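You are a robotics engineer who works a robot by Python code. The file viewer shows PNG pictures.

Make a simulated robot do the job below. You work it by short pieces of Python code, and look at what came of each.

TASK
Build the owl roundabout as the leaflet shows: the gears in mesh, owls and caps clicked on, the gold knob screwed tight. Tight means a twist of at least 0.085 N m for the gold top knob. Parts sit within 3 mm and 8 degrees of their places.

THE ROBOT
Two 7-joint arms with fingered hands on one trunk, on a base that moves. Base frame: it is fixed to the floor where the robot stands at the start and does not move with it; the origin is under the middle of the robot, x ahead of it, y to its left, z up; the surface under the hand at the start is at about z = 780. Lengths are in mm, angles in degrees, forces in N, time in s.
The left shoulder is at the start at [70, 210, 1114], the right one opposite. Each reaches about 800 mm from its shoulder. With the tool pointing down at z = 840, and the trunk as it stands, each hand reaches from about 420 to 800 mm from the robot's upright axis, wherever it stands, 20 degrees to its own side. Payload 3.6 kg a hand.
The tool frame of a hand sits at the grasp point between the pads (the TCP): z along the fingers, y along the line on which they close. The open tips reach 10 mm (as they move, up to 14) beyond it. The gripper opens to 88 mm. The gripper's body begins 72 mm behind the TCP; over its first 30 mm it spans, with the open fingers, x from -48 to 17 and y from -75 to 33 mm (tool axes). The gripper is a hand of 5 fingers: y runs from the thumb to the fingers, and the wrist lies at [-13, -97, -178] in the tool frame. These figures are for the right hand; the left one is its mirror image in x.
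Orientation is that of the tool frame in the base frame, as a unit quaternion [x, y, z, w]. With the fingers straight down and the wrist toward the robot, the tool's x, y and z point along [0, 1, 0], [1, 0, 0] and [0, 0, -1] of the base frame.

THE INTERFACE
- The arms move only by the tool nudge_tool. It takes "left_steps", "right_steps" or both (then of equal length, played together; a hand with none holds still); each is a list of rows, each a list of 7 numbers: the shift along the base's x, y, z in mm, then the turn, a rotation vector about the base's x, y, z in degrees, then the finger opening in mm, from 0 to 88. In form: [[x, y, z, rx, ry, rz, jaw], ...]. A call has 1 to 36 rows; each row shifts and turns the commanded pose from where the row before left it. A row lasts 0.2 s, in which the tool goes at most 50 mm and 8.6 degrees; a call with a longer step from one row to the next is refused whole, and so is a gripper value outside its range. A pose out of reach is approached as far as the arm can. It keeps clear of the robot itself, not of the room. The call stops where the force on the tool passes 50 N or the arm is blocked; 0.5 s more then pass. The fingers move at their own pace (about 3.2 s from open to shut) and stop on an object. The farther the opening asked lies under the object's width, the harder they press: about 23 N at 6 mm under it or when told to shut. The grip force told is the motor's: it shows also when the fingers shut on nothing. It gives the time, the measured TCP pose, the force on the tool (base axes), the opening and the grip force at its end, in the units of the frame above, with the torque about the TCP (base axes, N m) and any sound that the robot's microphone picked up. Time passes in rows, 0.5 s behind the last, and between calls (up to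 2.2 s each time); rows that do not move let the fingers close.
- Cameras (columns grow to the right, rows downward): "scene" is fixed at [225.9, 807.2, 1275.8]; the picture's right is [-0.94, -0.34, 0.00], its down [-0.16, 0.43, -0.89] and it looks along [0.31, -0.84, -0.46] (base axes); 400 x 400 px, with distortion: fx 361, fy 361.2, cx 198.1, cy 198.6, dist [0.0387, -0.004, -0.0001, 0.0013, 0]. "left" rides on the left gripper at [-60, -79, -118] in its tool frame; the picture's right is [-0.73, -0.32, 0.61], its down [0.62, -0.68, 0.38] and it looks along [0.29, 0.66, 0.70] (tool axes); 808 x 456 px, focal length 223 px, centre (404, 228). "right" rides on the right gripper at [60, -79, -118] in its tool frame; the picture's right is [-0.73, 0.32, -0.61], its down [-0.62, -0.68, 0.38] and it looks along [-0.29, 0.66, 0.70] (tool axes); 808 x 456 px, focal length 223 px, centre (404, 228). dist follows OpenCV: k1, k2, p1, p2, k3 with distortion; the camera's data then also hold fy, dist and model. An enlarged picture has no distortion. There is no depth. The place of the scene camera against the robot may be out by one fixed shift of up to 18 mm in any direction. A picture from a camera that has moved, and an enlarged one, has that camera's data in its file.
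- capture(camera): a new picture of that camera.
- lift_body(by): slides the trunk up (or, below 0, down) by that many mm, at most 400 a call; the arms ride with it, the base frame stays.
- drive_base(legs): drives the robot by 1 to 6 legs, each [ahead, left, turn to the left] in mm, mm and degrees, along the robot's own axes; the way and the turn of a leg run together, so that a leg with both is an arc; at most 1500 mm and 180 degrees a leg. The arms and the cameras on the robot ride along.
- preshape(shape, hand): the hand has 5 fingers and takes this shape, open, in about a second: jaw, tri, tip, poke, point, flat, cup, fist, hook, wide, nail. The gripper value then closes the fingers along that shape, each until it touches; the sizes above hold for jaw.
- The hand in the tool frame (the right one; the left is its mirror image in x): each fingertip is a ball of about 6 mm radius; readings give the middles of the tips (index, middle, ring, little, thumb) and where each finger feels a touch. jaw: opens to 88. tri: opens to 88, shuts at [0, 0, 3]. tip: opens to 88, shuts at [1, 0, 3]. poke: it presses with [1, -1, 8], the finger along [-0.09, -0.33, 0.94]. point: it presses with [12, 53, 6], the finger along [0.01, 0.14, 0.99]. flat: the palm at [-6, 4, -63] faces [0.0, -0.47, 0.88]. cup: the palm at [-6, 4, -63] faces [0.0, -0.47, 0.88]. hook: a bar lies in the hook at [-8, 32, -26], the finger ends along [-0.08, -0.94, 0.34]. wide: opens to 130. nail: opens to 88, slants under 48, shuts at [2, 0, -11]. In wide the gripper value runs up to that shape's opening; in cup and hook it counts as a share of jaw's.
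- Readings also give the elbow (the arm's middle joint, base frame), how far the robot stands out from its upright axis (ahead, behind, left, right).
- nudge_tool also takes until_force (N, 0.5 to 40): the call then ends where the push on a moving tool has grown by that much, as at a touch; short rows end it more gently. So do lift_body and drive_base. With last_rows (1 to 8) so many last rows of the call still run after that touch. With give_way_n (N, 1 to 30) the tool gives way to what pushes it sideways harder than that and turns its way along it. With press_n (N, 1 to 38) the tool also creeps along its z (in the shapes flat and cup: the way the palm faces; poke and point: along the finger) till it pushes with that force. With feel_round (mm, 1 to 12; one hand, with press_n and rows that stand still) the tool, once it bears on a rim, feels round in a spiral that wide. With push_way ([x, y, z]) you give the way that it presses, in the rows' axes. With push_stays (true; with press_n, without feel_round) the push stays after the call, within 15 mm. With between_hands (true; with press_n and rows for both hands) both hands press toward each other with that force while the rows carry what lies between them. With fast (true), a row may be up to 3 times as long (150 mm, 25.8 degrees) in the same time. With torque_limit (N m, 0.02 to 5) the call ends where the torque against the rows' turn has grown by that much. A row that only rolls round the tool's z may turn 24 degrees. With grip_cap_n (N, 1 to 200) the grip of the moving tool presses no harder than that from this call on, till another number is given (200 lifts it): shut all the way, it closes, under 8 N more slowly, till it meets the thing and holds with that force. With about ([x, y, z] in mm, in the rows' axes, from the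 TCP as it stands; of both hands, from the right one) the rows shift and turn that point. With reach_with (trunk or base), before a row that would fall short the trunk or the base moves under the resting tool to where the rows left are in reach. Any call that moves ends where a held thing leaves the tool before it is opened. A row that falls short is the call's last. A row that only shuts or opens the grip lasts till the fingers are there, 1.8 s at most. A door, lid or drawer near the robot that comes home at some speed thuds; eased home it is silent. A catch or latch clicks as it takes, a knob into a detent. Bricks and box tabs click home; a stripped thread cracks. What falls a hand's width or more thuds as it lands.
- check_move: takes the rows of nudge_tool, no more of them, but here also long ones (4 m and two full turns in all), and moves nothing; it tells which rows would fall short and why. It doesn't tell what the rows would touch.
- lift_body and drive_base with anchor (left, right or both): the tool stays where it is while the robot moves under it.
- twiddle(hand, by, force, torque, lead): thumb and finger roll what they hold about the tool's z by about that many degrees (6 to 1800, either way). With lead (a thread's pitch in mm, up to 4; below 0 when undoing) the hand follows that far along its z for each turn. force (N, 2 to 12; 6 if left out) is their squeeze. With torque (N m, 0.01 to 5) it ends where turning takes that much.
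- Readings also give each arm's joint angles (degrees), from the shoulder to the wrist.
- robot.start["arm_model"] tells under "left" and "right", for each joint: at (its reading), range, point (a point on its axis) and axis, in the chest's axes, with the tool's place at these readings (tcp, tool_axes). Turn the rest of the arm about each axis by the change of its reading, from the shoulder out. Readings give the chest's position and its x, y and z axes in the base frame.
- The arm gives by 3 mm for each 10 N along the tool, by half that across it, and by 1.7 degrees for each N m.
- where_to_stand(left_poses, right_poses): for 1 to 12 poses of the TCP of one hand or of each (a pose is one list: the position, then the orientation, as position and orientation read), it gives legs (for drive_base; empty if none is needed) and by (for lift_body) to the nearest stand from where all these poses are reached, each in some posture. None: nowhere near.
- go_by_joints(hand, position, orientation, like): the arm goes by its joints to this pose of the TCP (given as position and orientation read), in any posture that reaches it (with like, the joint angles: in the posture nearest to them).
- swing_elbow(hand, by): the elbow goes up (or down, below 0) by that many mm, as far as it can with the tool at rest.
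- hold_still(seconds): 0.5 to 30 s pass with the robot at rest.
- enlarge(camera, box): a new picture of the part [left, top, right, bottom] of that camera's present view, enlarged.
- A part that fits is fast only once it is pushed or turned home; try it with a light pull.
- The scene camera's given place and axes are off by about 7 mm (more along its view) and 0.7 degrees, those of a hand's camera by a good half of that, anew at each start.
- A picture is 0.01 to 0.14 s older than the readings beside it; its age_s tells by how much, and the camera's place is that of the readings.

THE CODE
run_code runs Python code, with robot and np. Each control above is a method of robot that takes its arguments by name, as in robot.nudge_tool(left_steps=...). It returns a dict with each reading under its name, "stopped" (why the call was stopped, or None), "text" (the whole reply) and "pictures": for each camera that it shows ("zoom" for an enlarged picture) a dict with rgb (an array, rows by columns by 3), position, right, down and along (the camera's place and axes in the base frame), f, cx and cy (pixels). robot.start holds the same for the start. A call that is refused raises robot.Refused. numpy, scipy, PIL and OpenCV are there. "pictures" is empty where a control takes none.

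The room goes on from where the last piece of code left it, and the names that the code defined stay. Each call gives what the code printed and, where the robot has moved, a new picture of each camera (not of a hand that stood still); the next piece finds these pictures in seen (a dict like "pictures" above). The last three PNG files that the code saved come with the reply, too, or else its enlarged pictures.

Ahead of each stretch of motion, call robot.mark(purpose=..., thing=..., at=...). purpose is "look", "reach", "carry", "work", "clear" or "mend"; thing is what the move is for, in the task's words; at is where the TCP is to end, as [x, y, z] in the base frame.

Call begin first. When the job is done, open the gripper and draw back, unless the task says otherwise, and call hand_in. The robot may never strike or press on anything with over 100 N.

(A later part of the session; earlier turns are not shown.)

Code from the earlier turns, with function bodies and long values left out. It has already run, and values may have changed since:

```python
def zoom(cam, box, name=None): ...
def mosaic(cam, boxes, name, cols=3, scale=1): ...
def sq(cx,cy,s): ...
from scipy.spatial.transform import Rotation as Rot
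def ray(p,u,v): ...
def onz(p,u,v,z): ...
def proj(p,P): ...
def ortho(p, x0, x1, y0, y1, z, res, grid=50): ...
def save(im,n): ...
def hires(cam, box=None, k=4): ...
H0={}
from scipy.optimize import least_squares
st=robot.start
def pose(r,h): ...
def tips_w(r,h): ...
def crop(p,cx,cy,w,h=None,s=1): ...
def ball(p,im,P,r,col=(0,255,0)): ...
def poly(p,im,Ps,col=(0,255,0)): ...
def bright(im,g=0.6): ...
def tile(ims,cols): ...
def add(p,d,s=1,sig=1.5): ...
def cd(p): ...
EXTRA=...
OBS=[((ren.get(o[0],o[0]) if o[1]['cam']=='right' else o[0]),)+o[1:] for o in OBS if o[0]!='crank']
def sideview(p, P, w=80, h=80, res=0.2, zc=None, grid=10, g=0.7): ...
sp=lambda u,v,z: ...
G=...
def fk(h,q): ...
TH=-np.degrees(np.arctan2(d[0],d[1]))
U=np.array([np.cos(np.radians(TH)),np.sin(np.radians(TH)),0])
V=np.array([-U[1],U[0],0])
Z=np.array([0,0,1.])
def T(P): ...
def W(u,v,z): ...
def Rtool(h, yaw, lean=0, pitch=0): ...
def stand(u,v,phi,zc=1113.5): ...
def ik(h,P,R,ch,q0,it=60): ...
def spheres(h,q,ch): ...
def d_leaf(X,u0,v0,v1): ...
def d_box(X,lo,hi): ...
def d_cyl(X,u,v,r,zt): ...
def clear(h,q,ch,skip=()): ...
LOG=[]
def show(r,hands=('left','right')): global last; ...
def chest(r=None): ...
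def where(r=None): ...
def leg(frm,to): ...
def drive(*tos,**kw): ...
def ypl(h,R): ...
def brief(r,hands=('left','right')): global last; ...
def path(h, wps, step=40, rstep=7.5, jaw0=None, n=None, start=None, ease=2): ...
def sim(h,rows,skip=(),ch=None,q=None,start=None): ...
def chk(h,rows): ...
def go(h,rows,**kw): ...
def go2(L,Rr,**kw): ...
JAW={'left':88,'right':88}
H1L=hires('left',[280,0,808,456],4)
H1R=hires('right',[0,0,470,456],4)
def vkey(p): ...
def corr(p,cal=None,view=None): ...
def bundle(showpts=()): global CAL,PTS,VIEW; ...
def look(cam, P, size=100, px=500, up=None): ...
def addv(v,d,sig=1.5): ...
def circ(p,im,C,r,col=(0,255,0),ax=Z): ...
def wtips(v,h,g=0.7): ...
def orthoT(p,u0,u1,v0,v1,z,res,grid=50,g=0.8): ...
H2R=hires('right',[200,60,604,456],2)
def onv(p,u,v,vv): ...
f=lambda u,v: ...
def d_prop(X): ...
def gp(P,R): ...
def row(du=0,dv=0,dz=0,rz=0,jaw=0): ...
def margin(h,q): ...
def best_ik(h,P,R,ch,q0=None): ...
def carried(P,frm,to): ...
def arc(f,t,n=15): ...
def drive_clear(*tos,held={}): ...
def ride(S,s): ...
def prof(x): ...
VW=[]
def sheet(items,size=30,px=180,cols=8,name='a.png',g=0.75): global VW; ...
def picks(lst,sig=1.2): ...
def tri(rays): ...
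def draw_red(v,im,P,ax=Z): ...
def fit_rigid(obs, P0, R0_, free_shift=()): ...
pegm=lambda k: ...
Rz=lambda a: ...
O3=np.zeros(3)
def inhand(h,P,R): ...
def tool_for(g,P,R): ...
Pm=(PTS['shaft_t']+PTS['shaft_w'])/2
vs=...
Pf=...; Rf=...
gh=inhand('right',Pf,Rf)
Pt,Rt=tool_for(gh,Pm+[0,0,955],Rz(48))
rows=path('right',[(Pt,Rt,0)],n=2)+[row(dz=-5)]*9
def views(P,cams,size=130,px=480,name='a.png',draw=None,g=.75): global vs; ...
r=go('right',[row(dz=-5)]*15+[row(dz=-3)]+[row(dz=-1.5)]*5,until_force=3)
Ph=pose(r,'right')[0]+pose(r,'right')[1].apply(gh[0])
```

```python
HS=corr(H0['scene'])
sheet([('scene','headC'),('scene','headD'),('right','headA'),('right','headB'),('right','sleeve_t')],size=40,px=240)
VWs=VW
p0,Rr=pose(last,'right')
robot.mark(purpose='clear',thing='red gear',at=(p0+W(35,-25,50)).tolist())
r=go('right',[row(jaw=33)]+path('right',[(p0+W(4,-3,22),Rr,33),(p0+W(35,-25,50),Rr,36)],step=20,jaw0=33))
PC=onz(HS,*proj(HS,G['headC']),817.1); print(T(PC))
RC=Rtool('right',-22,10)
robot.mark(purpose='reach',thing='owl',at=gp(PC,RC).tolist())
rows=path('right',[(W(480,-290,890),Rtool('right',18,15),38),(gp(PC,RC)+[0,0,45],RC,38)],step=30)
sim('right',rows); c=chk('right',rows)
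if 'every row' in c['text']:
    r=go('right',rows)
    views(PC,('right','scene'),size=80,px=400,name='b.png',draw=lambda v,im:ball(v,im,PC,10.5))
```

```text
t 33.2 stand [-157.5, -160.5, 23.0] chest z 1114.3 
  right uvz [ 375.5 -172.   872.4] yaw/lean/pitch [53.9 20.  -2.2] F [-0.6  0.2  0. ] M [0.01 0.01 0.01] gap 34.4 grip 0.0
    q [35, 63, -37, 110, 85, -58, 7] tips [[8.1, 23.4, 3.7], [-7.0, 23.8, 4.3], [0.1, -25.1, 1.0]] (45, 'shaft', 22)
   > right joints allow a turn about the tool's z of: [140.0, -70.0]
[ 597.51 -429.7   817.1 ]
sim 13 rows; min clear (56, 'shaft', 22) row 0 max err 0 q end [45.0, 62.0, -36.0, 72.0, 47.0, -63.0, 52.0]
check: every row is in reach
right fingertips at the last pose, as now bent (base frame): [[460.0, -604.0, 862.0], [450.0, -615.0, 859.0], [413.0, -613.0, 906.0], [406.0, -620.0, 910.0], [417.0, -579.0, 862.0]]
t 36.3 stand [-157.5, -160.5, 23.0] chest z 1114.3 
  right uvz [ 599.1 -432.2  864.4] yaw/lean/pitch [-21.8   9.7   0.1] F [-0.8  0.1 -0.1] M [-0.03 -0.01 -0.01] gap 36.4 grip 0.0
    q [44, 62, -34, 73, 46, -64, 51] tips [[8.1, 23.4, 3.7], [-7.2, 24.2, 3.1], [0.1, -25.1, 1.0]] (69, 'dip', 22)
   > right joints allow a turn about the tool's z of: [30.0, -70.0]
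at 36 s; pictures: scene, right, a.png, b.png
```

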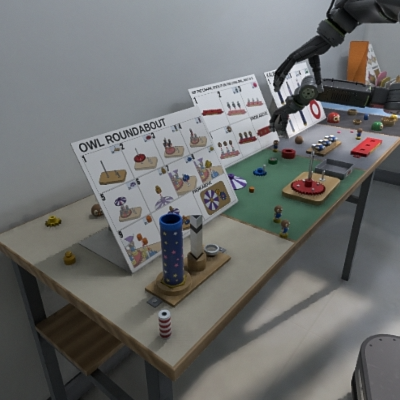

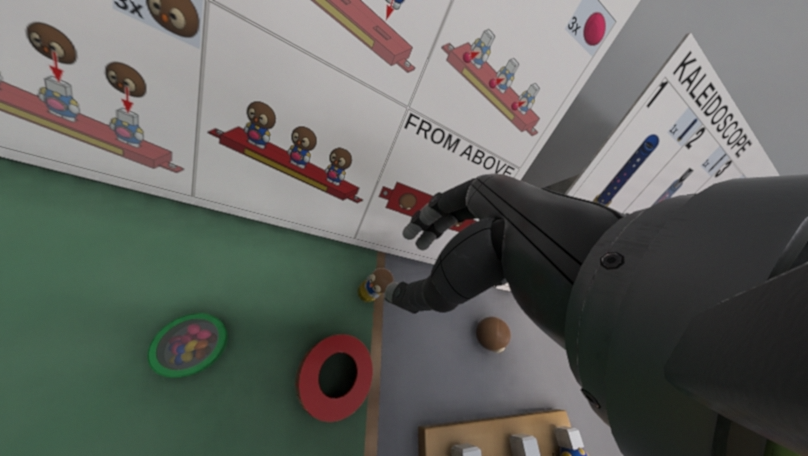

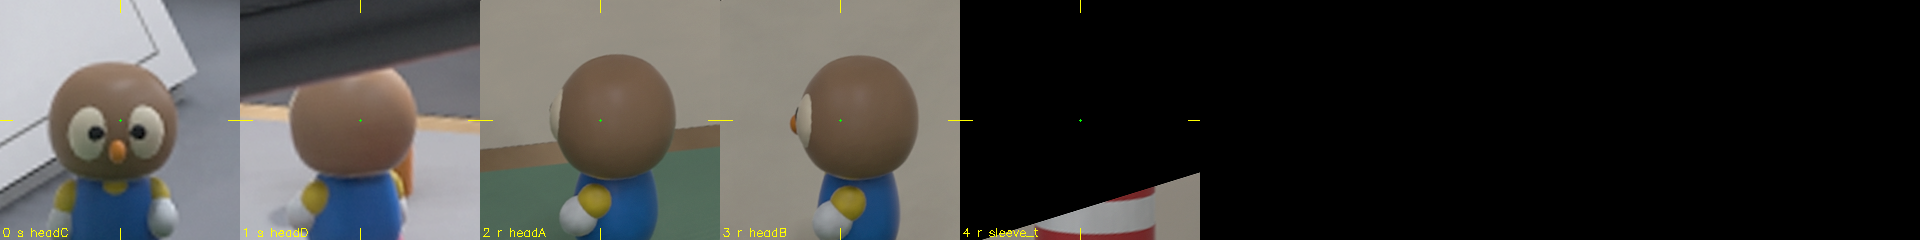

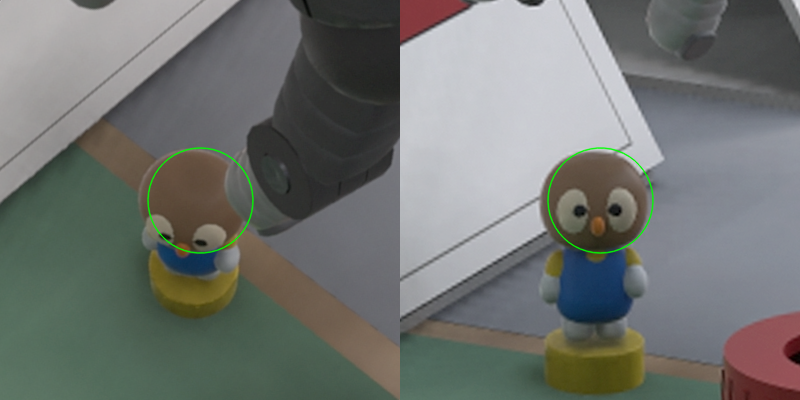

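```python
picks([(113,121),(353,120),(616,117),(859,117)],2)
addv(vs[0],dict(headC=(193,201)),2)
EXTRA.append(lambda P:np.array([(P['headC'][2]-P['headB'][2])/0.3,(P['headD'][2]-P['headB'][2])/0.3]))
bundle(['headA','headB','headC','headD','shaft_t'])
PC=PTS['headC']
r=go('right',path('right',[(gp(PC,RC),RC,36)],step=16))
print('err',T(gp(PC,RC)-pose(r,'right')[0]))
def dtips(h): 
    def f(v,im):
        for P in tips_w(last,h)[[0,1,4]]: ball(v,im,P,6)
    return f
views(PC,('right','scene'),size=80,px=400,draw=dtips('right'))
```

```text
scene [ 0.28 -7.53 -2.57 -0.25 -0.99 -0.08]
left [-0.42 -3.51  2.46 -0.3   0.1  -0.03]
right [-5.38  4.5  -8.89 -0.48 -0.44 -0.16]
view rms [0.32 0.25 0.19 0.03 0.07 0.02]
rms 0.53 [('dBR', 'scene', [0.1, 2.2]), ('screw', 'scene', [-2.5, 0.0]), ('g4', 'right', [-0.5, 2.0]), ('g1', 'right', [-2.1, -0.4])]
{'headA': [331.2, 55.5, 817.6], 'headB': [283.5, 110.8, 817.6], 'headC': [598.2, -428.1, 817.6], 'headD': [390.4, -781.6, 817.6], 'shaft_t': [338.1, -147.1, 920.2]}
t 37.6 stand [-157.4, -160.6, 23.0] chest z 1114.6 
  right uvz [ 599.6 -427.5  821.7] yaw/lean/pitch [-22.4  10.3  -0.2] F [-0.3  0.1  0. ] M [-0.   -0.02 -0.02] gap 35.1 grip 0.0
    q [42, 61, -37, 71, 44, -58, 55] tips [[8.1, 23.4, 3.7], [-6.8, 23.3, 3.8], [0.2, -24.6, 2.2]] (49, 'dip', 22)
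   > right joints allow a turn about the tool's z of: [70.0, -70.0]
err [-1.55 -1.09 -1.18]
at 38 s; pictures: scene, right, a.png
```

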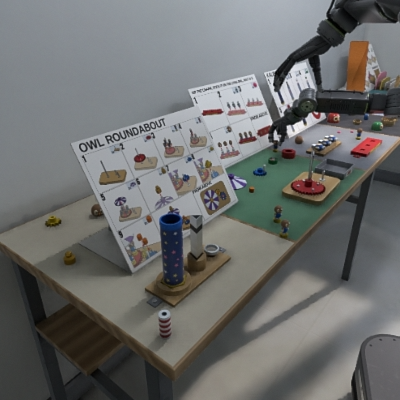

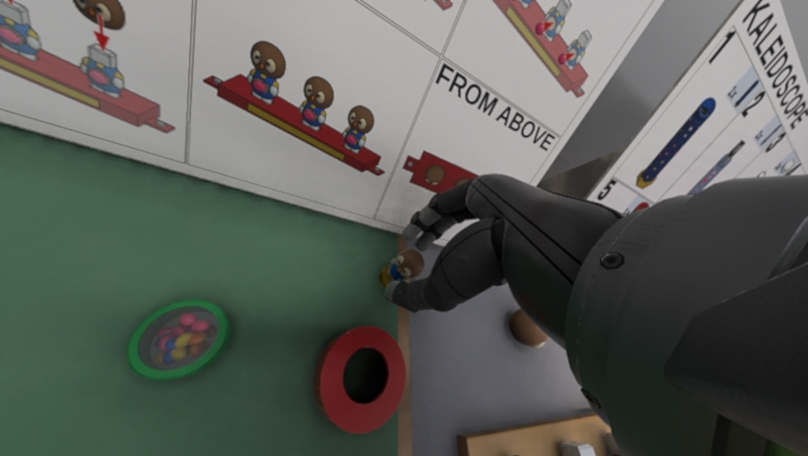

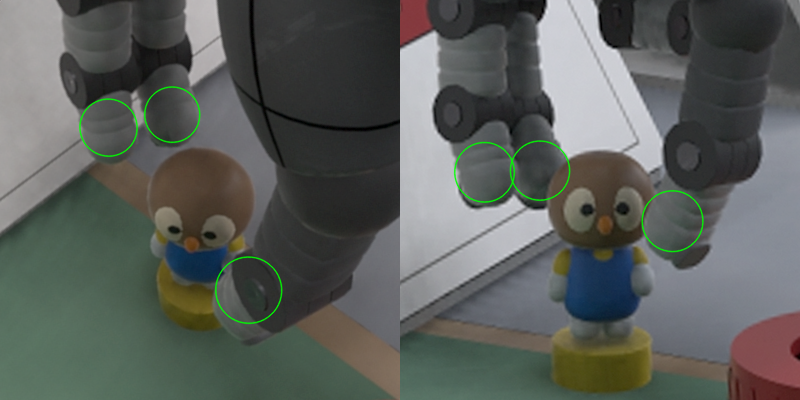

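```python
MS={'left':[],'right':[]}; _seen=set()
def tcp(h):
    c=robot.capture(camera=h)['pictures'][h]; p,R=pose(last,h)
    A=Rot.from_matrix(np.stack([c['right'],c['down'],c['along']],1))
    k=(h,)+tuple(p)
    if k not in _seen: _seen.add(k); MS[h].append((R.inv().apply(c['position']-p),R.inv()*A))
    off=np.mean([m[0] for m in MS[h]]+[[60 if h=='right' else -60,-79,-118]]*5,0); Rm=Rot.concatenate([m[1] for m in MS[h]]).mean()
    R2=A*Rm.inv(); Rb=Rot.concatenate([R,R2]).mean(); p2=c['position']-Rb.apply(off)
    return (p+p2)/2,Rb
for h,H,rr in (('left',H0['left'],st),('right',H0['right'],st),('left',H1L,LOG[1]),('right',H1R,LOG[1]),('right',H2R,LOG[2])):
    p,R=pose(rr,h); MS[h].append((R.inv().apply(H['position']-p),R.inv()*Rot.from_matrix(np.stack([H['right'],H['down'],H['along']],1))))
print(T(tcp('right')[0]),[m[0] for m in MS['right']])
r=go('right',[row(-.5,-.7,-1.2,jaw=30),row(),row()],grip_cap_n=20)
Pgrip=tcp('right')
views(PC,('right','scene'),size=80,px=400,name='b.png',draw=dtips('right'))
Pm=(PTS['shaft_t']+PTS['shaft_w'])/2; Pm[2]=0
for k in range(4): G['peg%d'%k]=Pm+[0,0,829.2]+Rz(48).apply(pegm(k))
sheet([(c,'peg%d'%k) for c in ('left','scene') for k in range(4)])
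```

```text
[ 599.13 -426.79  821.68] [array([  61. ,  -77.8, -118.1]), array([  58.99,  -78.52, -118.5 ]), array([  61.01,  -80.35, -117.7 ]), array([  61.35,  -80.45, -117.72])]
t 39.7 stand [-157.5, -160.5, 23.0] chest z 1114.6 
  right uvz [ 597.1 -425.6  818.4] yaw/lean/pitch [-22.4  10.3  -0.2] F [-0.8 -0.1  0.6] M [ 0.04  0.   -0.03] gap 10.3 grip 19.8
    q [41, 61, -37, 71, 44, -58, 55] tips [[7.3, 7.2, 3.8], [-7.9, 12.6, 3.0], [0.6, -12.2, -0.3]] (49, 'dip', 22)
   > left_mean force: [-0.15, -0.14, 0.01]
   > right_mean force: [0.25, -0.14, 0.09]
   > right_touch: [[4.2, 6.3, 2.8], [-6.9, 10.4, 2.6], -, -, [-2.1, -9.2, 0.5]]
   > right joints allow a turn about the tool's z of: [70.0, -70.0]
at 40 s; pictures: scene, right, b.png, a.png
```

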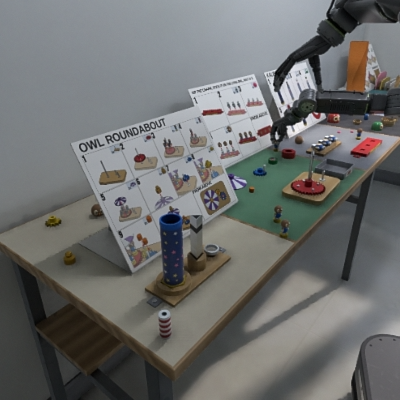

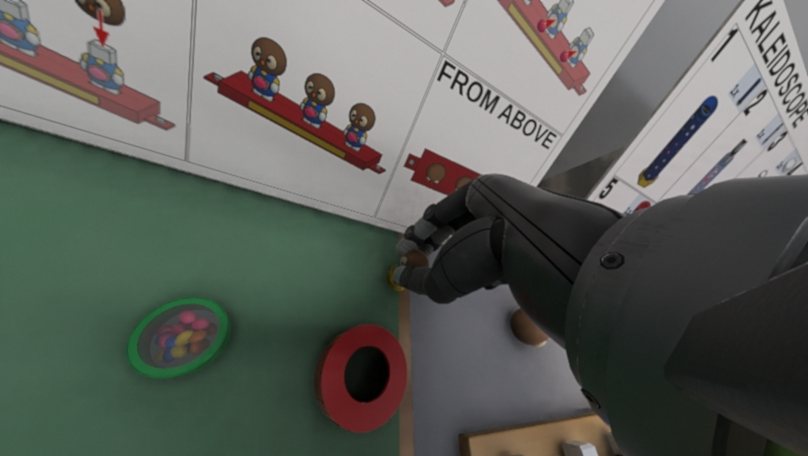

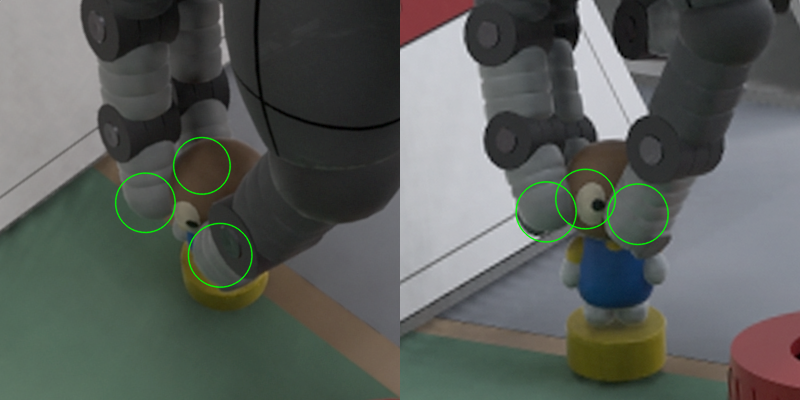

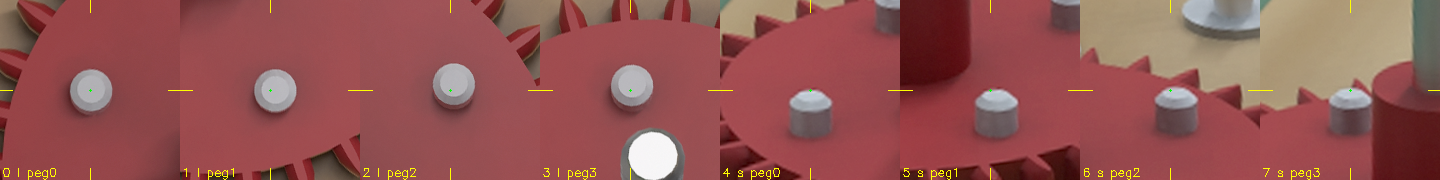

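```python
picks([(91,89),(275.5,90),(454,82.5),(632,84),(810.5,94),(996.5,93),(1176.5,91.5),(1350.5,92.5)],1.5)
for k in range(4):
    PTS['peg%d'%k],e=tri([ray(corr(o[1]),o[2],o[3]) for o in OBS if o[0]=='peg%d'%k]); print(k,T(PTS['peg%d'%k]),np.round(e,2))
Rp=Rtool('right',28,10); hd=np.array([-3.5,0.5,2]); Pt=PTS['peg3']+[0,0,48]-Rp.apply(hd)
robot.mark(purpose='carry',thing='owl',at=(Pt-[0,0,17]).tolist())
p0,Rr=pose(last,'right')
rows=path('right',[(p0+W(-10,8,50),Rr,0),(Pt+W(45,-45,22),Rtool('right',20,10),0),(Pt,Rp,0)],step=28)
sim('right',rows); c=chk('right',rows)
def owl_draw(P,R):
    def f(v,im):
        ball(v,im,P,10.3); ax=R.apply(Z); circ(v,im,P-29*ax,10,ax=ax); circ(v,im,P-37.5*ax,10,ax=ax)
    return f
if 'every row' in c['text']:
    r=go('right',rows); p,R=tcp('right'); Ph=p+R.apply(hd)
    views(Ph-[0,0,20],('right','scene','left'),size=90,px=500,draw=owl_draw(Ph,Rz(0)))
```

```text
0 [ 359.12 -123.95  813.7 ] [0.12 0.12]
1 [ 313.78 -126.53  813.91] [0.11 0.11]
2 [ 316.49 -171.91  813.7 ] [0.15 0.15]
3 [ 361.8  -169.17  813.57] [0.13 0.13]
sim 17 rows; min clear (25, 'shaft', 22) row 16 max err 0 q end [36.0, 61.0, -43.0, 126.0, 47.0, -69.0, 53.0]
check: every row is in reach
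right fingertips at the last pose, as now bent (base frame): [[295.0, -264.0, 863.0], [303.0, -278.0, 861.0], [289.0, -302.0, 913.0], [290.0, -312.0, 916.0], [278.0, -274.0, 864.0]]
t 43.7 stand [-157.4, -160.6, 23.0] chest z 1114.2 
  right uvz [ 360.3 -170.   866. ] yaw/lean/pitch [28.2 10.  -0.2] F [ 0.9 -1.1  0.8] M [ 0.    0.   -0.02] gap 11.2 grip 19.6
    q [35, 62, -42, 127, 48, -69, 53] tips [[7.7, 5.5, 2.3], [-10.2, 12.2, 3.4], [-1.4, -13.3, 1.1]] (24, 'shaft', 22)
   > right_touch: [[4.1, 5.4, 2.1], [-7.5, 9.1, 1.4], -, -, [-2.3, -9.1, 0.7]]
   > right joints allow a turn about the tool's z of: [20.0, -150.0]
at 44 s; pictures: scene, right, a.png
```

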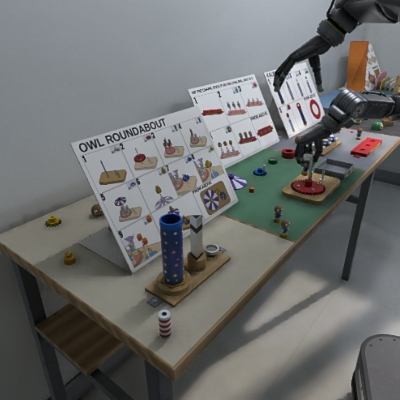

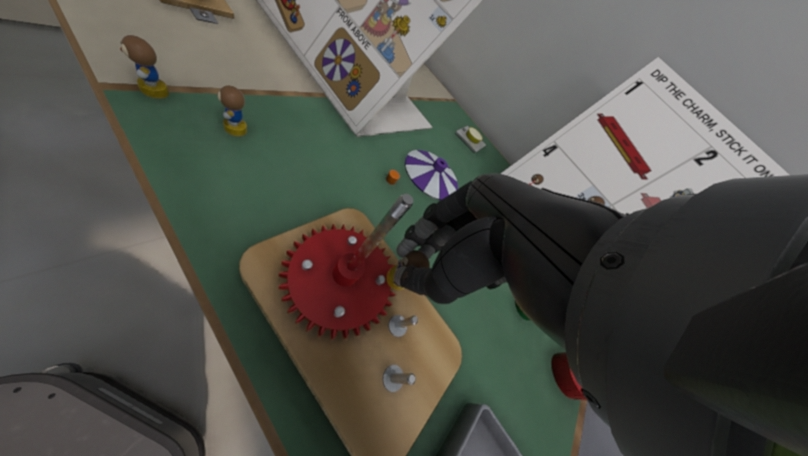

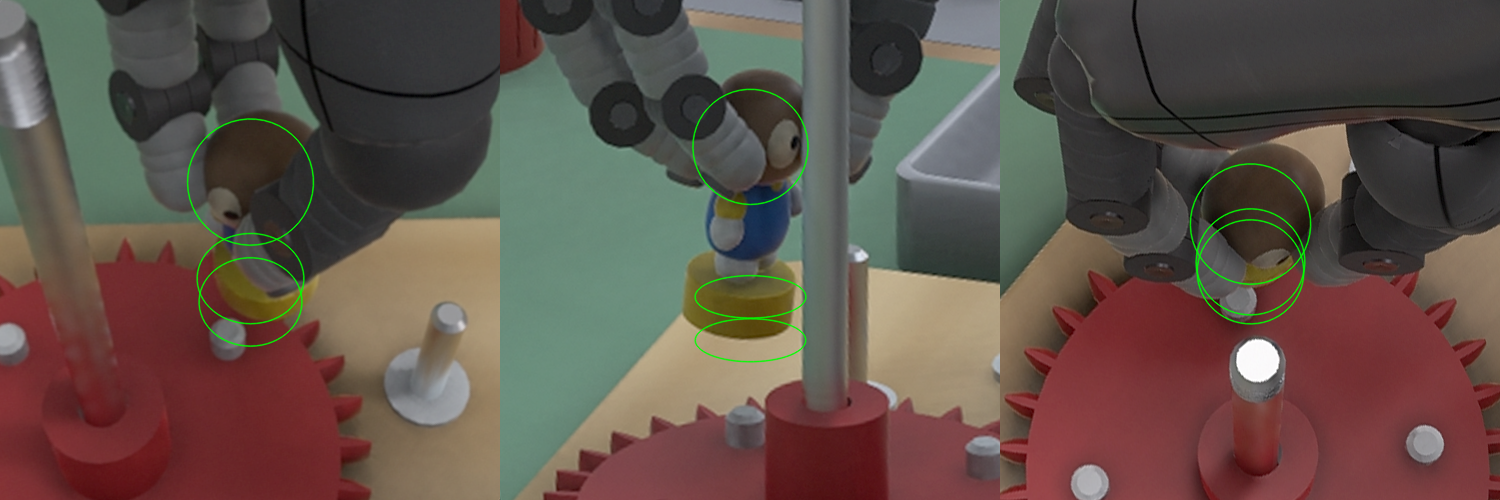

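```python
_t=np.linspace(0,2*np.pi,181)
def pdist(uv,pts):
    a=uv[:-1];b=uv[1:];out=[]
    for p in np.array(pts,float):
        t=np.clip(((p-a)*(b-a)).sum(1)/((b-a)**2).sum(1),0,1); d=p-(a+t[:,None]*(b-a)); k=np.argmin((d**2).sum(1)); e=(b-a)[k]
        out.append(np.linalg.norm(d[k])*np.sign(e[0]*d[k][1]-e[1]*d[k][0]))
    return np.array(out)
def fit_axis(obs,P0,ax0=Z,shift=0.5,prior=10):
    # obs: (view index, kind, dz, r, points); every view may be off by 'shift' mm
    def res(x):
        ax=np.array([x[3],x[4],1.]); ax/=np.linalg.norm(ax); r=[]
        for i,kind,dz,rad,pts in obs:
            v=vs[i]; C=x[:3]+dz*ax; sc=v['f']/np.linalg.norm(C-v['position']); sh=x[5+2*i:7+2*i]*sc
            if kind=='pt': r.append((proj(v,C)+sh-pts[0])/1.5); continue
            n=ax if kind=='circ' else (C-v['position'])/np.linalg.norm(C-v['position'])
            a=np.cross(n,[1,0.01,0]);a/=np.linalg.norm(a);b=np.cross(n,a)
            r.append(pdist(proj(v,C+rad*(np.outer(np.cos(_t),a)+np.outer(np.sin(_t),b)))+sh,pts)/2)
        r.append(x[5:]/shift); r.append((x[:3]-P0)/6); r.append((x[3:5]-ax0[:2])/np.radians(prior)); return np.concatenate(r)
    s=least_squares(res,np.r_[P0,ax0[:2],np.zeros(2*len(vs))]); ax=np.array([s.x[3],s.x[4],1.]); ax/=np.linalg.norm(ax)
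    print('fit rms',np.sqrt(np.mean(s.fun**2)).round(2),'shifts',s.x[5:],'P',T(s.x[:3]),'tilt uv',np.degrees(T(ax)[:2]))
    return s.x[:3],ax
def redraw(draw,name='a.png',g=.75):
    ims=[]
    for v in vs: im=bright(v['rgb'],g); draw(v,im); ims.append(im)
    save(tile(ims,len(ims)),name)
def axrot(ax): return Rot.align_vectors([ax],[Z])[0]
Pf,ax=fit_axis([(1,'ball',0,10.2,[(265,69),(225,85),(270,184),(298,79)]),(1,'circ',-29,10,[(187,266),(297,277),(205,254)]),(1,'circ',-37.5,10,[(183,310),(292,320),(243,338)]),
(0,'ball',0,10.2,[(255,110)]),(0,'circ',-37.5,10,[(265,320),(230,306),(300,305)]),(2,'ball',0,10.2,[(265,143),(325,200)]),(2,'circ',-29,10,[(262,286),(290,275)])],Ph+W(-1,-2,3))
print('foot',T(Pf-37.5*ax),'peg',T(PTS['peg3']))
redraw(owl_draw(Pf,axrot(ax)))
```

```text
fit rms 0.6 shifts [-0.07 -0.46  0.45  0.25 -0.02 -0.04] P [ 361.58 -176.54  866.26] tilt uv [-6.8  -1.89]
foot [ 366.03 -175.3   829.05] peg [ 361.8  -169.17  813.57]
at 44 s; pictures: a.png
```

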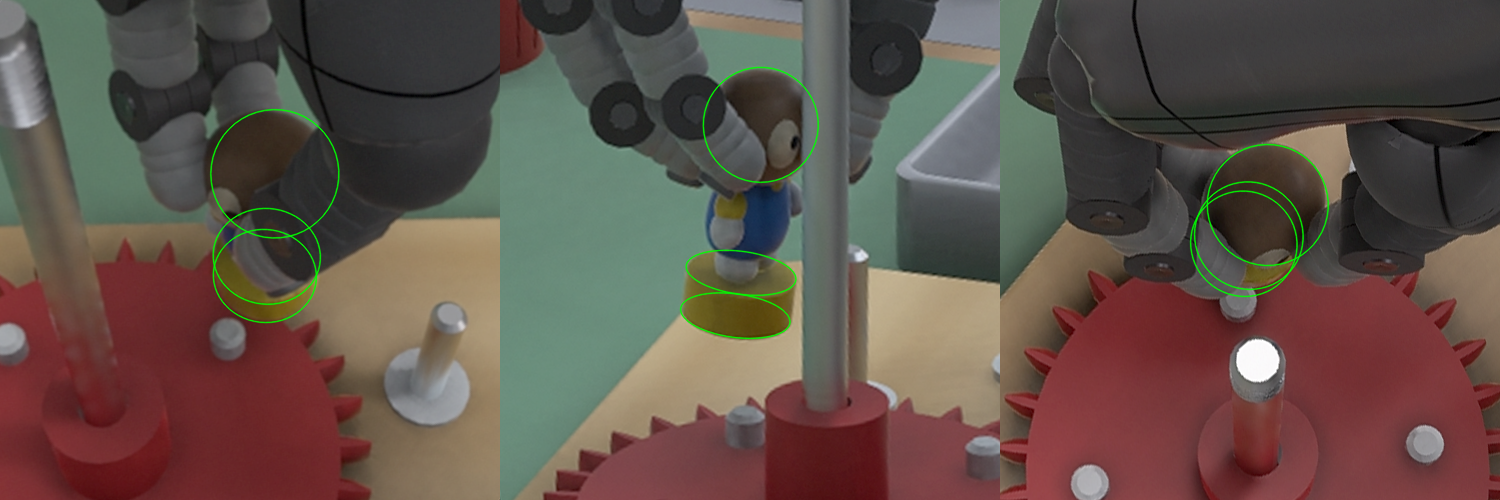

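```python
def align_rows(h,foot,ax,target,dyaw=0,n=2,jaw=0):
    p,R=pose(last,h); dR=Rot.from_euler('z',dyaw,degrees=True)*axrot(ax).inv()
    return path(h,[(np.array(target)+dR.apply(p-foot),dR*R,jaw)],n=n)
r=go('right',align_rows('right',Pf-37.5*ax,ax,PTS['peg3']+[0,0,2.5],6,3))
Ph=PTS['peg3']+[0,0,40]
views(Ph-[0,0,20],('right','scene','left'),size=70,px=420,draw=owl_draw(Ph,Rz(0)))
```

```text
t 44.6 stand [-157.5, -160.5, 23.0] chest z 1114.2 STOPPED: stopped in row 3 (right hand): the held thing left the tool; the commanded pose is now the measured one
  right uvz [ 361.5 -163.6  854.2] yaw/lean/pitch [34.1 11.4  6.3] F [-0.2 -0.1 -0.1] M [ 0.03 -0.    0.02] gap 0.0 grip 4.6
    q [39, 59, -44, 120, 57, -71, 43] tips [[7.9, 3.8, 3.8], [-8.2, 5.1, 3.5], [0.1, -6.6, 1.5]] (21, 'shaft', 21)
   > right joints allow a turn about the tool's z of: [120.0, -100.0]
   > stopped in row 3 (right hand): the held thing left the tool; the commanded pose is now the measured one
at 45 s; pictures: scene, right, a.png
```

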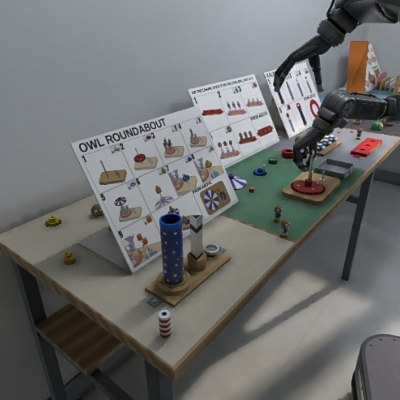

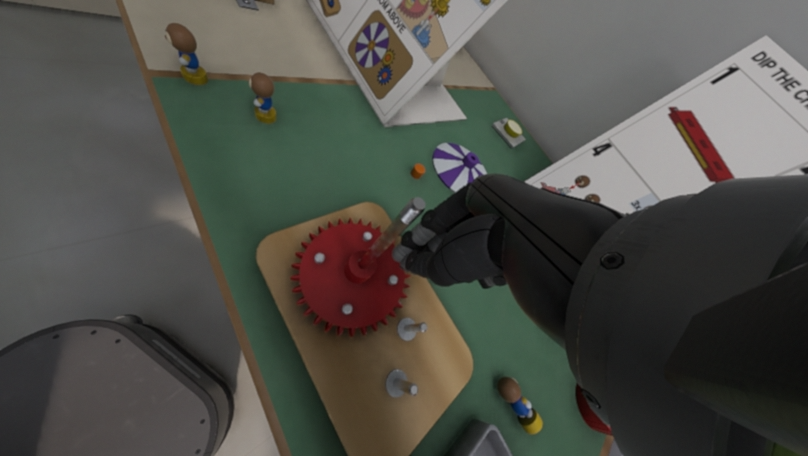

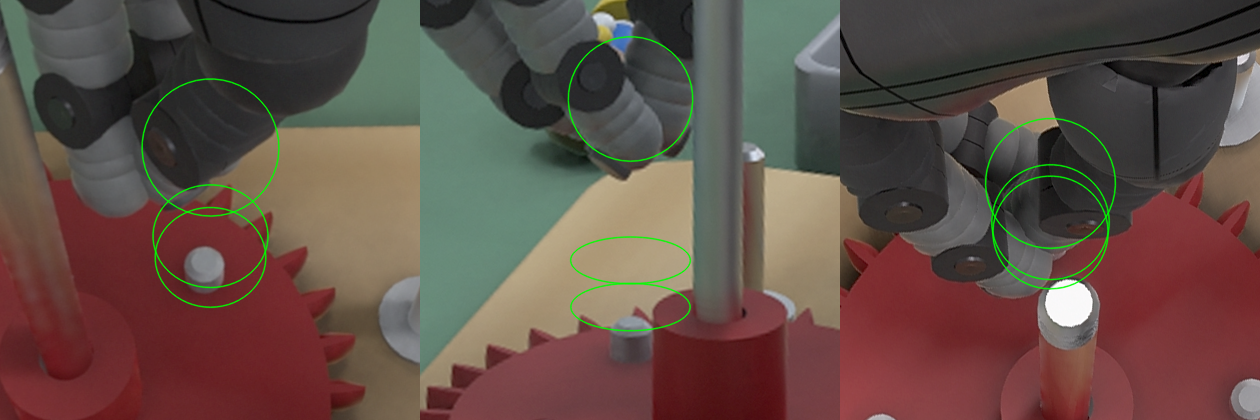

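```python
c=corr(dict(robot.capture(camera='right')['pictures']['right'],cam='right'))
Pl=onz(c,521,405,790); print(T(Pl))
views(Pl,('right','left'),size=90,px=450)
cl=corr(dict(robot.capture(camera='left')['pictures']['left'],cam='left'))
save(tile([orthoT(c,250,620,-480,-50,786,0.7),orthoT(cl,250,620,-480,-50,786,0.7)],2),'b.png')
```

```text
[ 431.52 -333.25  790.  ]
at 45 s; pictures: a.png, b.png
```

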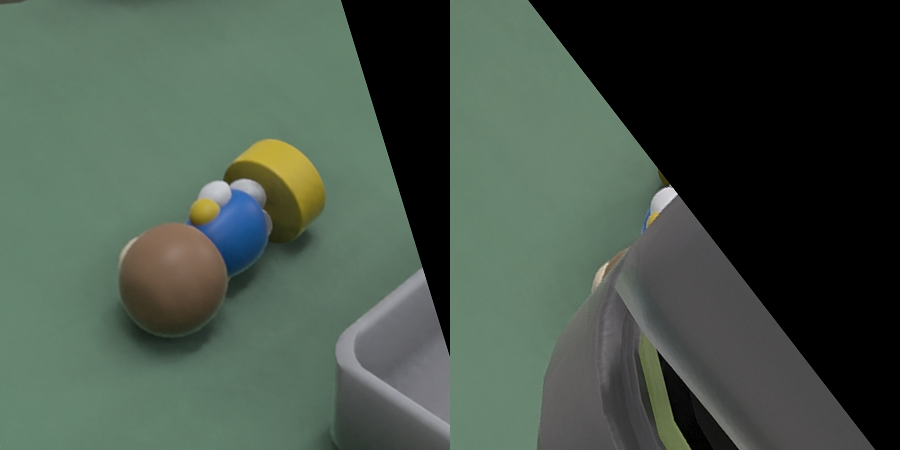

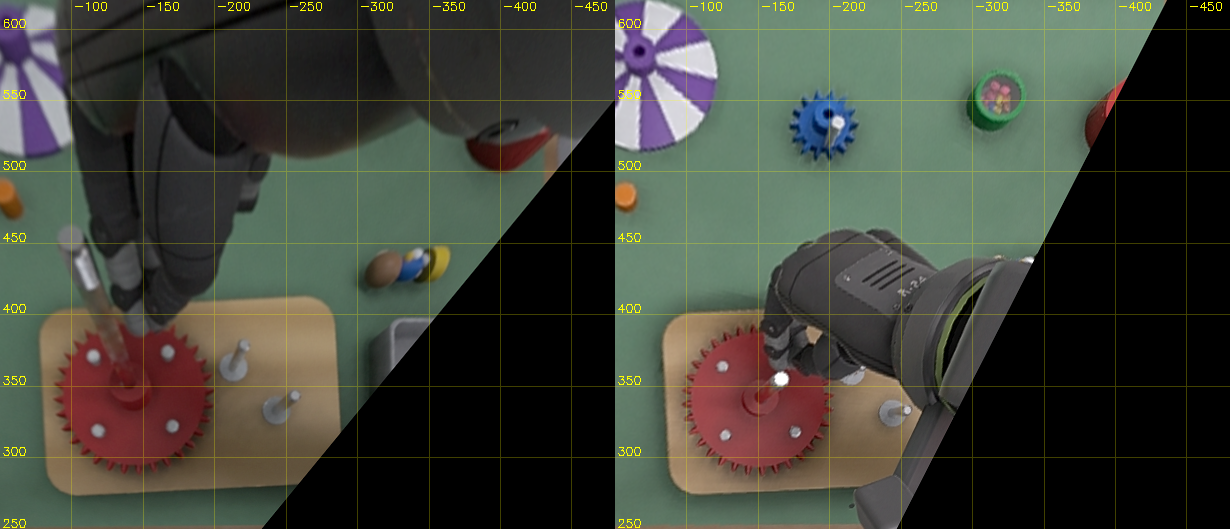

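```python
v=vs[0]; hdP=onz(v,174,279,790.3); ftP=onz(v,268,197,790); print(T(hdP),T(ftP),np.linalg.norm(hdP-ftP))
axl=(hdP-ftP)/np.linalg.norm(hdP-ftP); yawl=np.degrees(np.arctan2(axl@V,axl@U))-90; print('yaw',yawl)
print('tray corner',[T(onz(v,338,345,z)) for z in (803,808)],T(onz(v,332,430,780)),[T(onz(v,424,268,z)) for z in (803,808)])
Rl=Rtool('right',yawl,-33); Pn=hdP-12*axl
p0,Rr=pose(last,'right')
rows=path('right',[(p0+W(30,-45,10),Rtool('right',28,5),30),(gp(Pn,Rl)+[0,0,50],Rl,30)],step=25)
q=sim('right',rows); chk('right',rows+[row(dz=-25,jaw=30)]*2)
Rpl=Rtool('right',90,57); 
rows2=path('right',[(gp(Pn,Rl)+[0,0,60],Rl,0),(gp(PTS['peg3'],Rpl)+W(45,-45,55),Rtool('right',70,50),0),(gp(PTS['peg3'],Rpl)+[0,0,25],Rpl,0)],step=45,start=(gp(Pn,Rl),Rl),ease=0)
sim('right',rows2,q=q,start=(gp(Pn,Rl),Rl))
def big(h,wps):
    p,R=pose(last,h); out=[]
    for P,Rn,j in wps: out.append([*(P-p),*np.degrees((Rn*R.inv()).as_rotvec()),j]); p,R=P,Rn
    return out
chk('right',big('right',[(p0+W(30,-45,10),Rtool('right',28,5),30),(gp(Pn,Rl)+[0,0,50],Rl,30),(gp(Pn,Rl),Rl,30),(gp(Pn,Rl)+[0,0,60],Rl,0),(gp(PTS['peg3'],Rpl)+W(45,-45,55),Rtool('right',70,50),0),(gp(PTS['peg3'],Rpl)+[0,0,20],Rpl,0)]))
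```

```text
[ 427.64 -315.11  790.3 ] [ 431.09 -345.46  790.  ] 30.544103737864102
yaw 6.480324590020544
tray corner [array([ 386.27, -314.37,  803.  ]), array([ 383.39, -310.63,  808.  ])] [ 386.46 -314.68  780.  ] [array([ 387.54, -339.69,  803.  ]), array([ 384.61, -335.3 ,  808.  ])]
sim 11 rows; min clear (31, 'shaft', 24) row 0 max err 0 q end [111.0, 57.0, -139.0, 118.0, 40.0, -81.0, 79.0]
check: every row is in reach
right fingertips at the last pose, as now bent (base frame): [[309.0, -437.0, 786.0], [305.0, -449.0, 795.0], [302.0, -431.0, 845.0], [300.0, -436.0, 854.0], [307.0, -442.0, 792.0]]
sim 22 rows; min clear (42, 'shaft', 22) row 21 max err 17 q end [83.0, 43.0, -116.0, 61.0, 164.0, -81.0, -52.0]
check: right hand would fall short: row 6 (row 6: joint 5, 6 at its end (1 is at the shoulder); short by 31.0 mm and 9.0 degrees; no clear posture reaches the last pose from here; it does with the base 100.0 mm ahead and 0.0 to the left; it does with the tool turned by [8.0, -3.0, -13.0] degrees about the base axes; with reach_with the robot looks for a place from which the rows are in reach)
right fingertips at the last pose, as now bent (base frame): [[287.0, -269.0, 840.0], [296.0, -273.0, 827.0], [341.0, -295.0, 844.0], [349.0, -298.0, 839.0], [292.0, -272.0, 834.0]]
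at 45 s; pictures: scene
```

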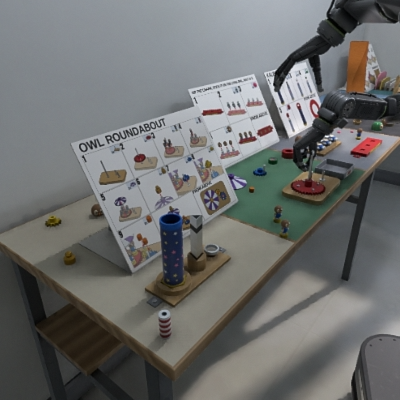

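```python
def best2(h,P,R,ch):
    o=[best_ik(h,P,R,ch,q0) for q0 in (None,[70,60,-95,115,60,-50,40])]; o=[q for q in o if q is not None]
    return max(o,key=lambda q:margin(h,q)) if o else None
def table_m(poses,stands,zs):
    for zc in zs:
        for s in stands:
            ch=stand(*s,zc); o=[]
            for h,P,yaw,lean in poses:
                q=best2(h,W(*P),Rtool(h,yaw,lean),ch); o.append(-99 if q is None else round(margin(h,q)))
            print(zc,s,o)
poses=[('right',(429,-325,840),6.5,-33),('right',(429,-325,792),6.5,-33),('right',(429,-325,792),6.5,-25),('right',(362,-169,840),90,57),('right',(362,-169,840),75,57),('right',(362,-169,840),60,57),('right',(362,-169,840),90,20),('right',(362,-169,840),0,20)]
table_m(poses,[(-157,-160,23),(-100,-160,23),(-130,-100,30),(-130,-50,20),(-200,-100,30)],(1114,1200))
print(best2('right',W(429,-325,792),Rl,chest()),best2('right',W(362,-169,840),Rtool('right',70,57),chest()))
```

```text
1114 (-157, -160, 23) [1, 3, 8, -99, 6, 19, 27, 15]
1114 (-100, -160, 23) [-99, -99, 2, 3, 14, 25, 32, 4]
1114 (-130, -100, 30) [16, 2, 9, -99, 7, 17, 26, 4]
1114 (-130, -50, 20) [5, 8, 15, -99, 1, 12, 23, 9]
1114 (-200, -100, 30) [7, 10, 17, -99, -99, 9, 20, 18]
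1200 (-157, -160, 23) [11, 15, 13, -99, 3, 18, 30, 24]
1200 (-100, -160, 23) [9, 12, 12, 1, 13, 25, 38, 15]
1200 (-130, -100, 30) [5, 16, 16, -99, 6, 17, 32, 14]
1200 (-130, -50, 20) [11, 19, 21, -99, -99, 11, 27, 19]
1200 (-200, -100, 30) [13, 17, 24, -99, -99, 6, 23, 27]
[ 101.95   53.91 -138.73  112.78   35.54  -78.16   84.88] [ 67.34  54.36 -89.79  71.13 152.46 -69.64 -36.14]
at 45 s; pictures: none, as the robot has not moved
```

```python
robot.mark(purpose='mend',thing='fallen owl',at=gp(Pn,Rl).tolist())
r=robot.lift_body(by=90); brief(r,['right'])
r=robot.preshape(shape='tip',hand='right'); brief(r,['right']); JAW['right']=88; print(r['right_fingertips'])
Rl=Rtool('right',yawl,-32); p0,Rr=pose(last,'right')
rows=path('right',[(W(410,-270,915),Rtool('right',17,-12),28),(gp(Pn,Rl)+[0,0,45],Rl,28)],step=18,rstep=4.5)
sim('right',rows); c=chk('right',rows)
if 'every row' in c['text']:
    r=go('right',rows)
    views(Pn+[0,0,15],('right','scene'),size=110,px=550,draw=lambda v,im:(dtips('right')(v,im),ball(v,im,hdP,10.3)))
```

```text
t 46.8 stand [-157.5, -160.5, 23.0] chest z 1204.8 
  right uvz [ 360.1 -162.8  942.5] yaw/lean/pitch [34.1 11.4  6.3] F [-0.3  0.6 -0.3] M [-0.02  0.03 -0.03] gap 0.0 grip 3.3
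    q [39, 59, -44, 120, 57, -71, 43] tips [[7.4, 2.0, 4.3], [-7.8, 1.2, 2.4], [-0.2, -2.5, 1.9]] (66, 'shaft', 22)
t 47.7 stand [-157.4, -160.6, 23.0] chest z 1204.8 
  right uvz [ 360.2 -163.1  943.3] yaw/lean/pitch [33.9 11.4  6.3] F [-1.  -0.2 -0.5] M [ 0.   -0.01 -0.01] gap 78.0 grip 0.1
    q [39, 59, -44, 120, 57, -71, 43] tips [[2.7, 43.8, 4.0], [-8.2, -3.1, -37.9], [0.5, -48.3, 1.3]] (66, 'shaft', 22)
[[2.7, 43.8, 4.0], [-8.2, -3.1, -37.9], [-21.4, -5.9, -47.4], [-31.4, -5.8, -54.2], [0.5, -48.3, 1.3]]
sim 14 rows; min clear (50, 'shaft', 23) row 12 max err 0 q end [76.0, 59.0, -113.0, 108.0, 25.0, -81.0, 77.0]
check: every row is in reach
right fingertips at the last pose, as now bent (base frame): [[354.0, -452.0, 836.0], [307.0, -427.0, 876.0], [302.0, -434.0, 889.0], [301.0, -439.0, 900.0], [257.0, -433.0, 837.0]]
t 51.3 stand [-157.4, -160.6, 23.0] chest z 1205.2 
  right uvz [ 429.2 -325.8  839.4] yaw/lean/pitch [  6.5 -32.    0.3] F [0.6 0.5 0.1] M [ 0.03 -0.02  0.  ] gap 25.1 grip 0.0
    q [79, 59, -116, 108, 26, -81, 78] tips [[0.4, 19.6, 4.3], [-7.1, -3.4, -39.2], [0.0, -20.3, 2.9]] (49, 'shaft', 23)
   > right joints allow a turn about the tool's z of: [0.0, -140.0]
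at 51 s; pictures: scene, right, left, a.png
```

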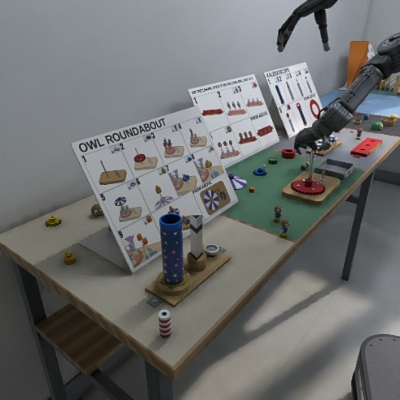

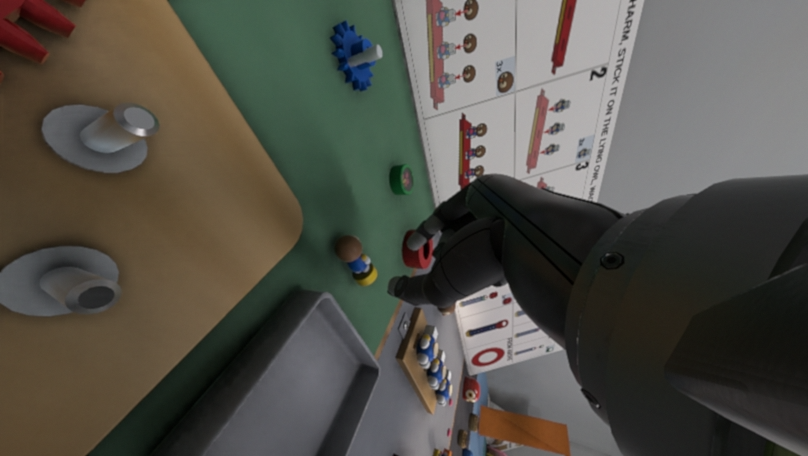

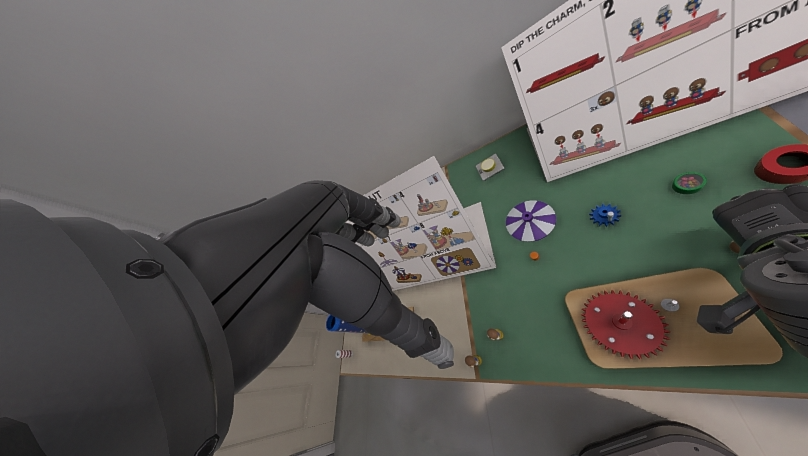

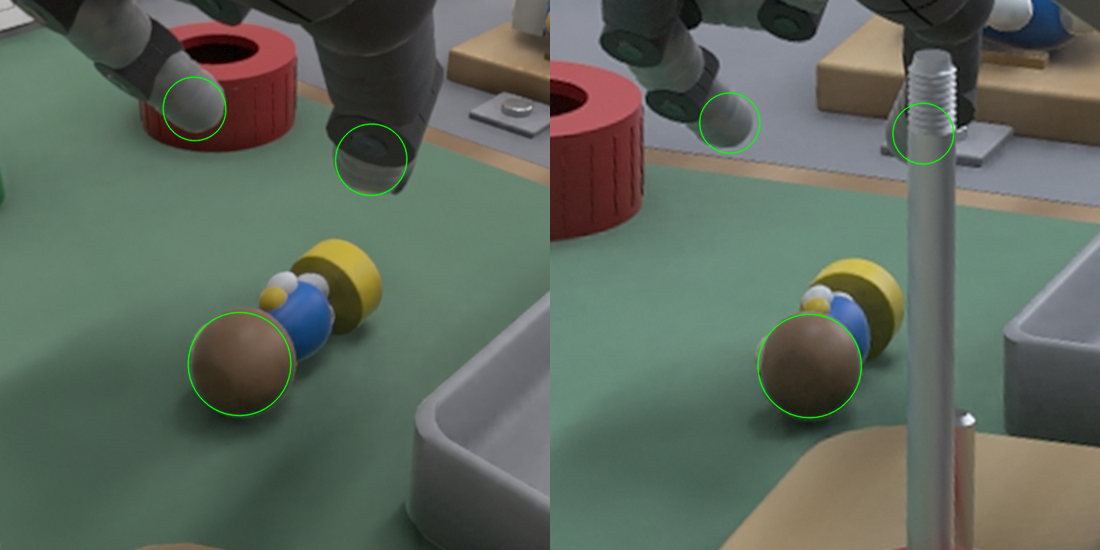

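```python
def to(h,P,R,jaw,**kw): return path(h,[(P,R,jaw)],start=tcp(h),**kw)
Pn2=Pn+W(-0.3,-0.5,0)
r=go('right',to('right',Pn2-Rl.apply([0,0,3.5]),Rl,28,step=14))
p,R=tcp('right'); print('tips',T(p+R.apply([0,0,3.5])),'want',T(Pn2))
views(Pn,('right','scene'),size=70,px=490,draw=lambda v,im:(dtips('right')(v,im),poly(v,im,np.array([Pn2+s*Rl.apply([0,1,0]) for s in (-25,25)]),(255,0,0))))
```

```text
t 52.4 stand [-157.4, -160.6, 23.0] chest z 1205.2 
  right uvz [ 426.6 -325.6  792.8] yaw/lean/pitch [  6.6 -31.8  -0. ] F [ 0.2 -0.6  0.1] M [-0.01 -0.03  0.02] gap 25.1 grip 0.0
    q [73, 55, -117, 102, 22, -78, 83] tips [[0.4, 19.6, 4.3], [-7.1, -3.4, -39.2], [0.0, -20.3, 2.9]] (41, 'table', 24)
   > right joints allow a turn about the tool's z of: [20.0, -150.0]
tips [ 426.69 -327.74  789.44] want [ 428.7  -327.54  790.18]
at 52 s; pictures: scene, right, a.png
```

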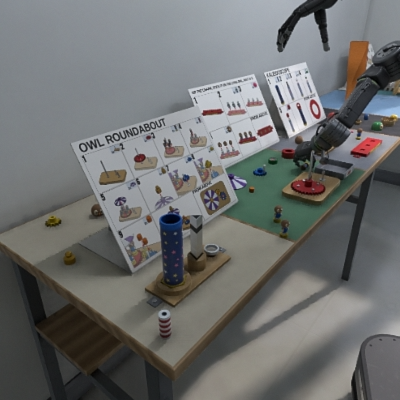

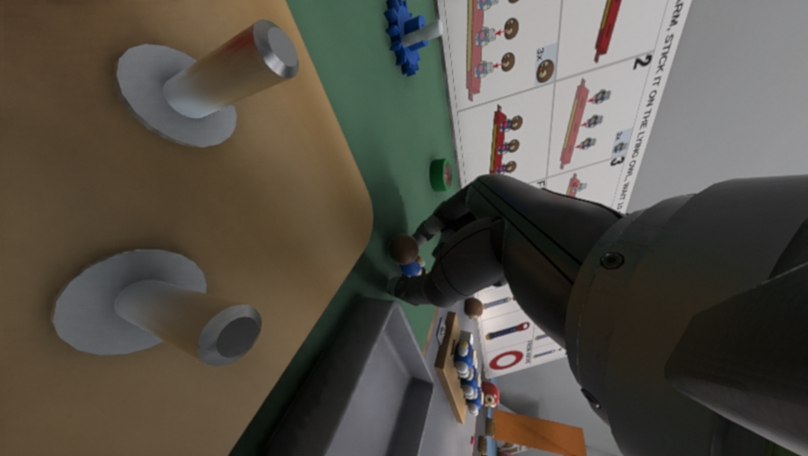

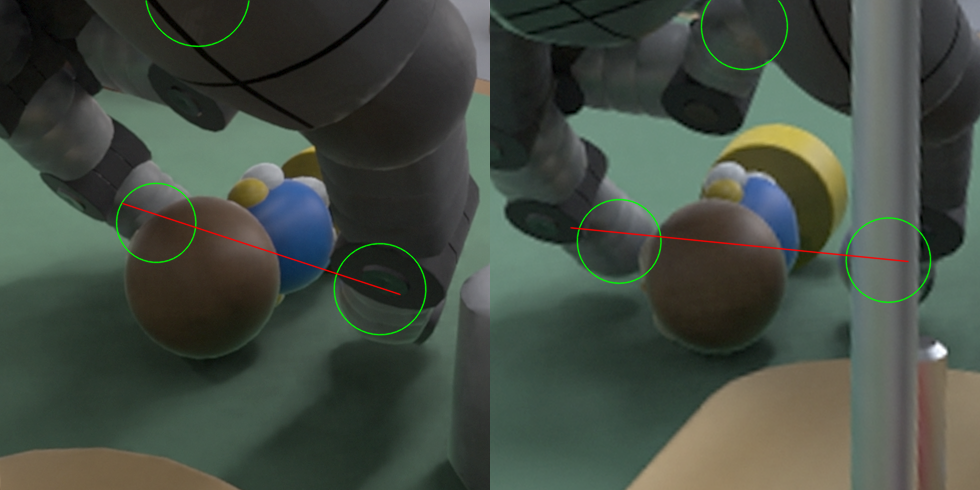

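```python
r=go('right',[row(2,0.2,0.4,jaw=28),row(jaw=28),row(),row()],grip_cap_n=5)
views(Pn,('right','scene'),size=70,px=420,draw=dtips('right'))
```

```text
t 54.5 stand [-157.4, -160.6, 23.0] chest z 1205.2 
  right uvz [ 429.3 -323.9  793.3] yaw/lean/pitch [  6.6 -31.8  -0. ] F [ 0.4  0.3 -0.2] M [0.05 0.02 0.01] gap 4.4 grip 4.9
    q [73, 55, -116, 102, 22, -77, 83] tips [[-0.2, 8.9, 3.4], [-7.5, -3.4, -45.0], [0.0, -12.0, 3.4]] (42, 'table', 24)
   > left_mean force: [-0.04, 0.12, -0.02]
   > right_mean force: [-0.04, -0.04, 0.22]
   > right_touch: [[0.2, 5.3, 4.3], -, -, -, [0.0, -7.5, 4.7]]
   > right joints allow a turn about the tool's z of: [20.0, -150.0]
at 55 s; pictures: scene, right, a.png
```

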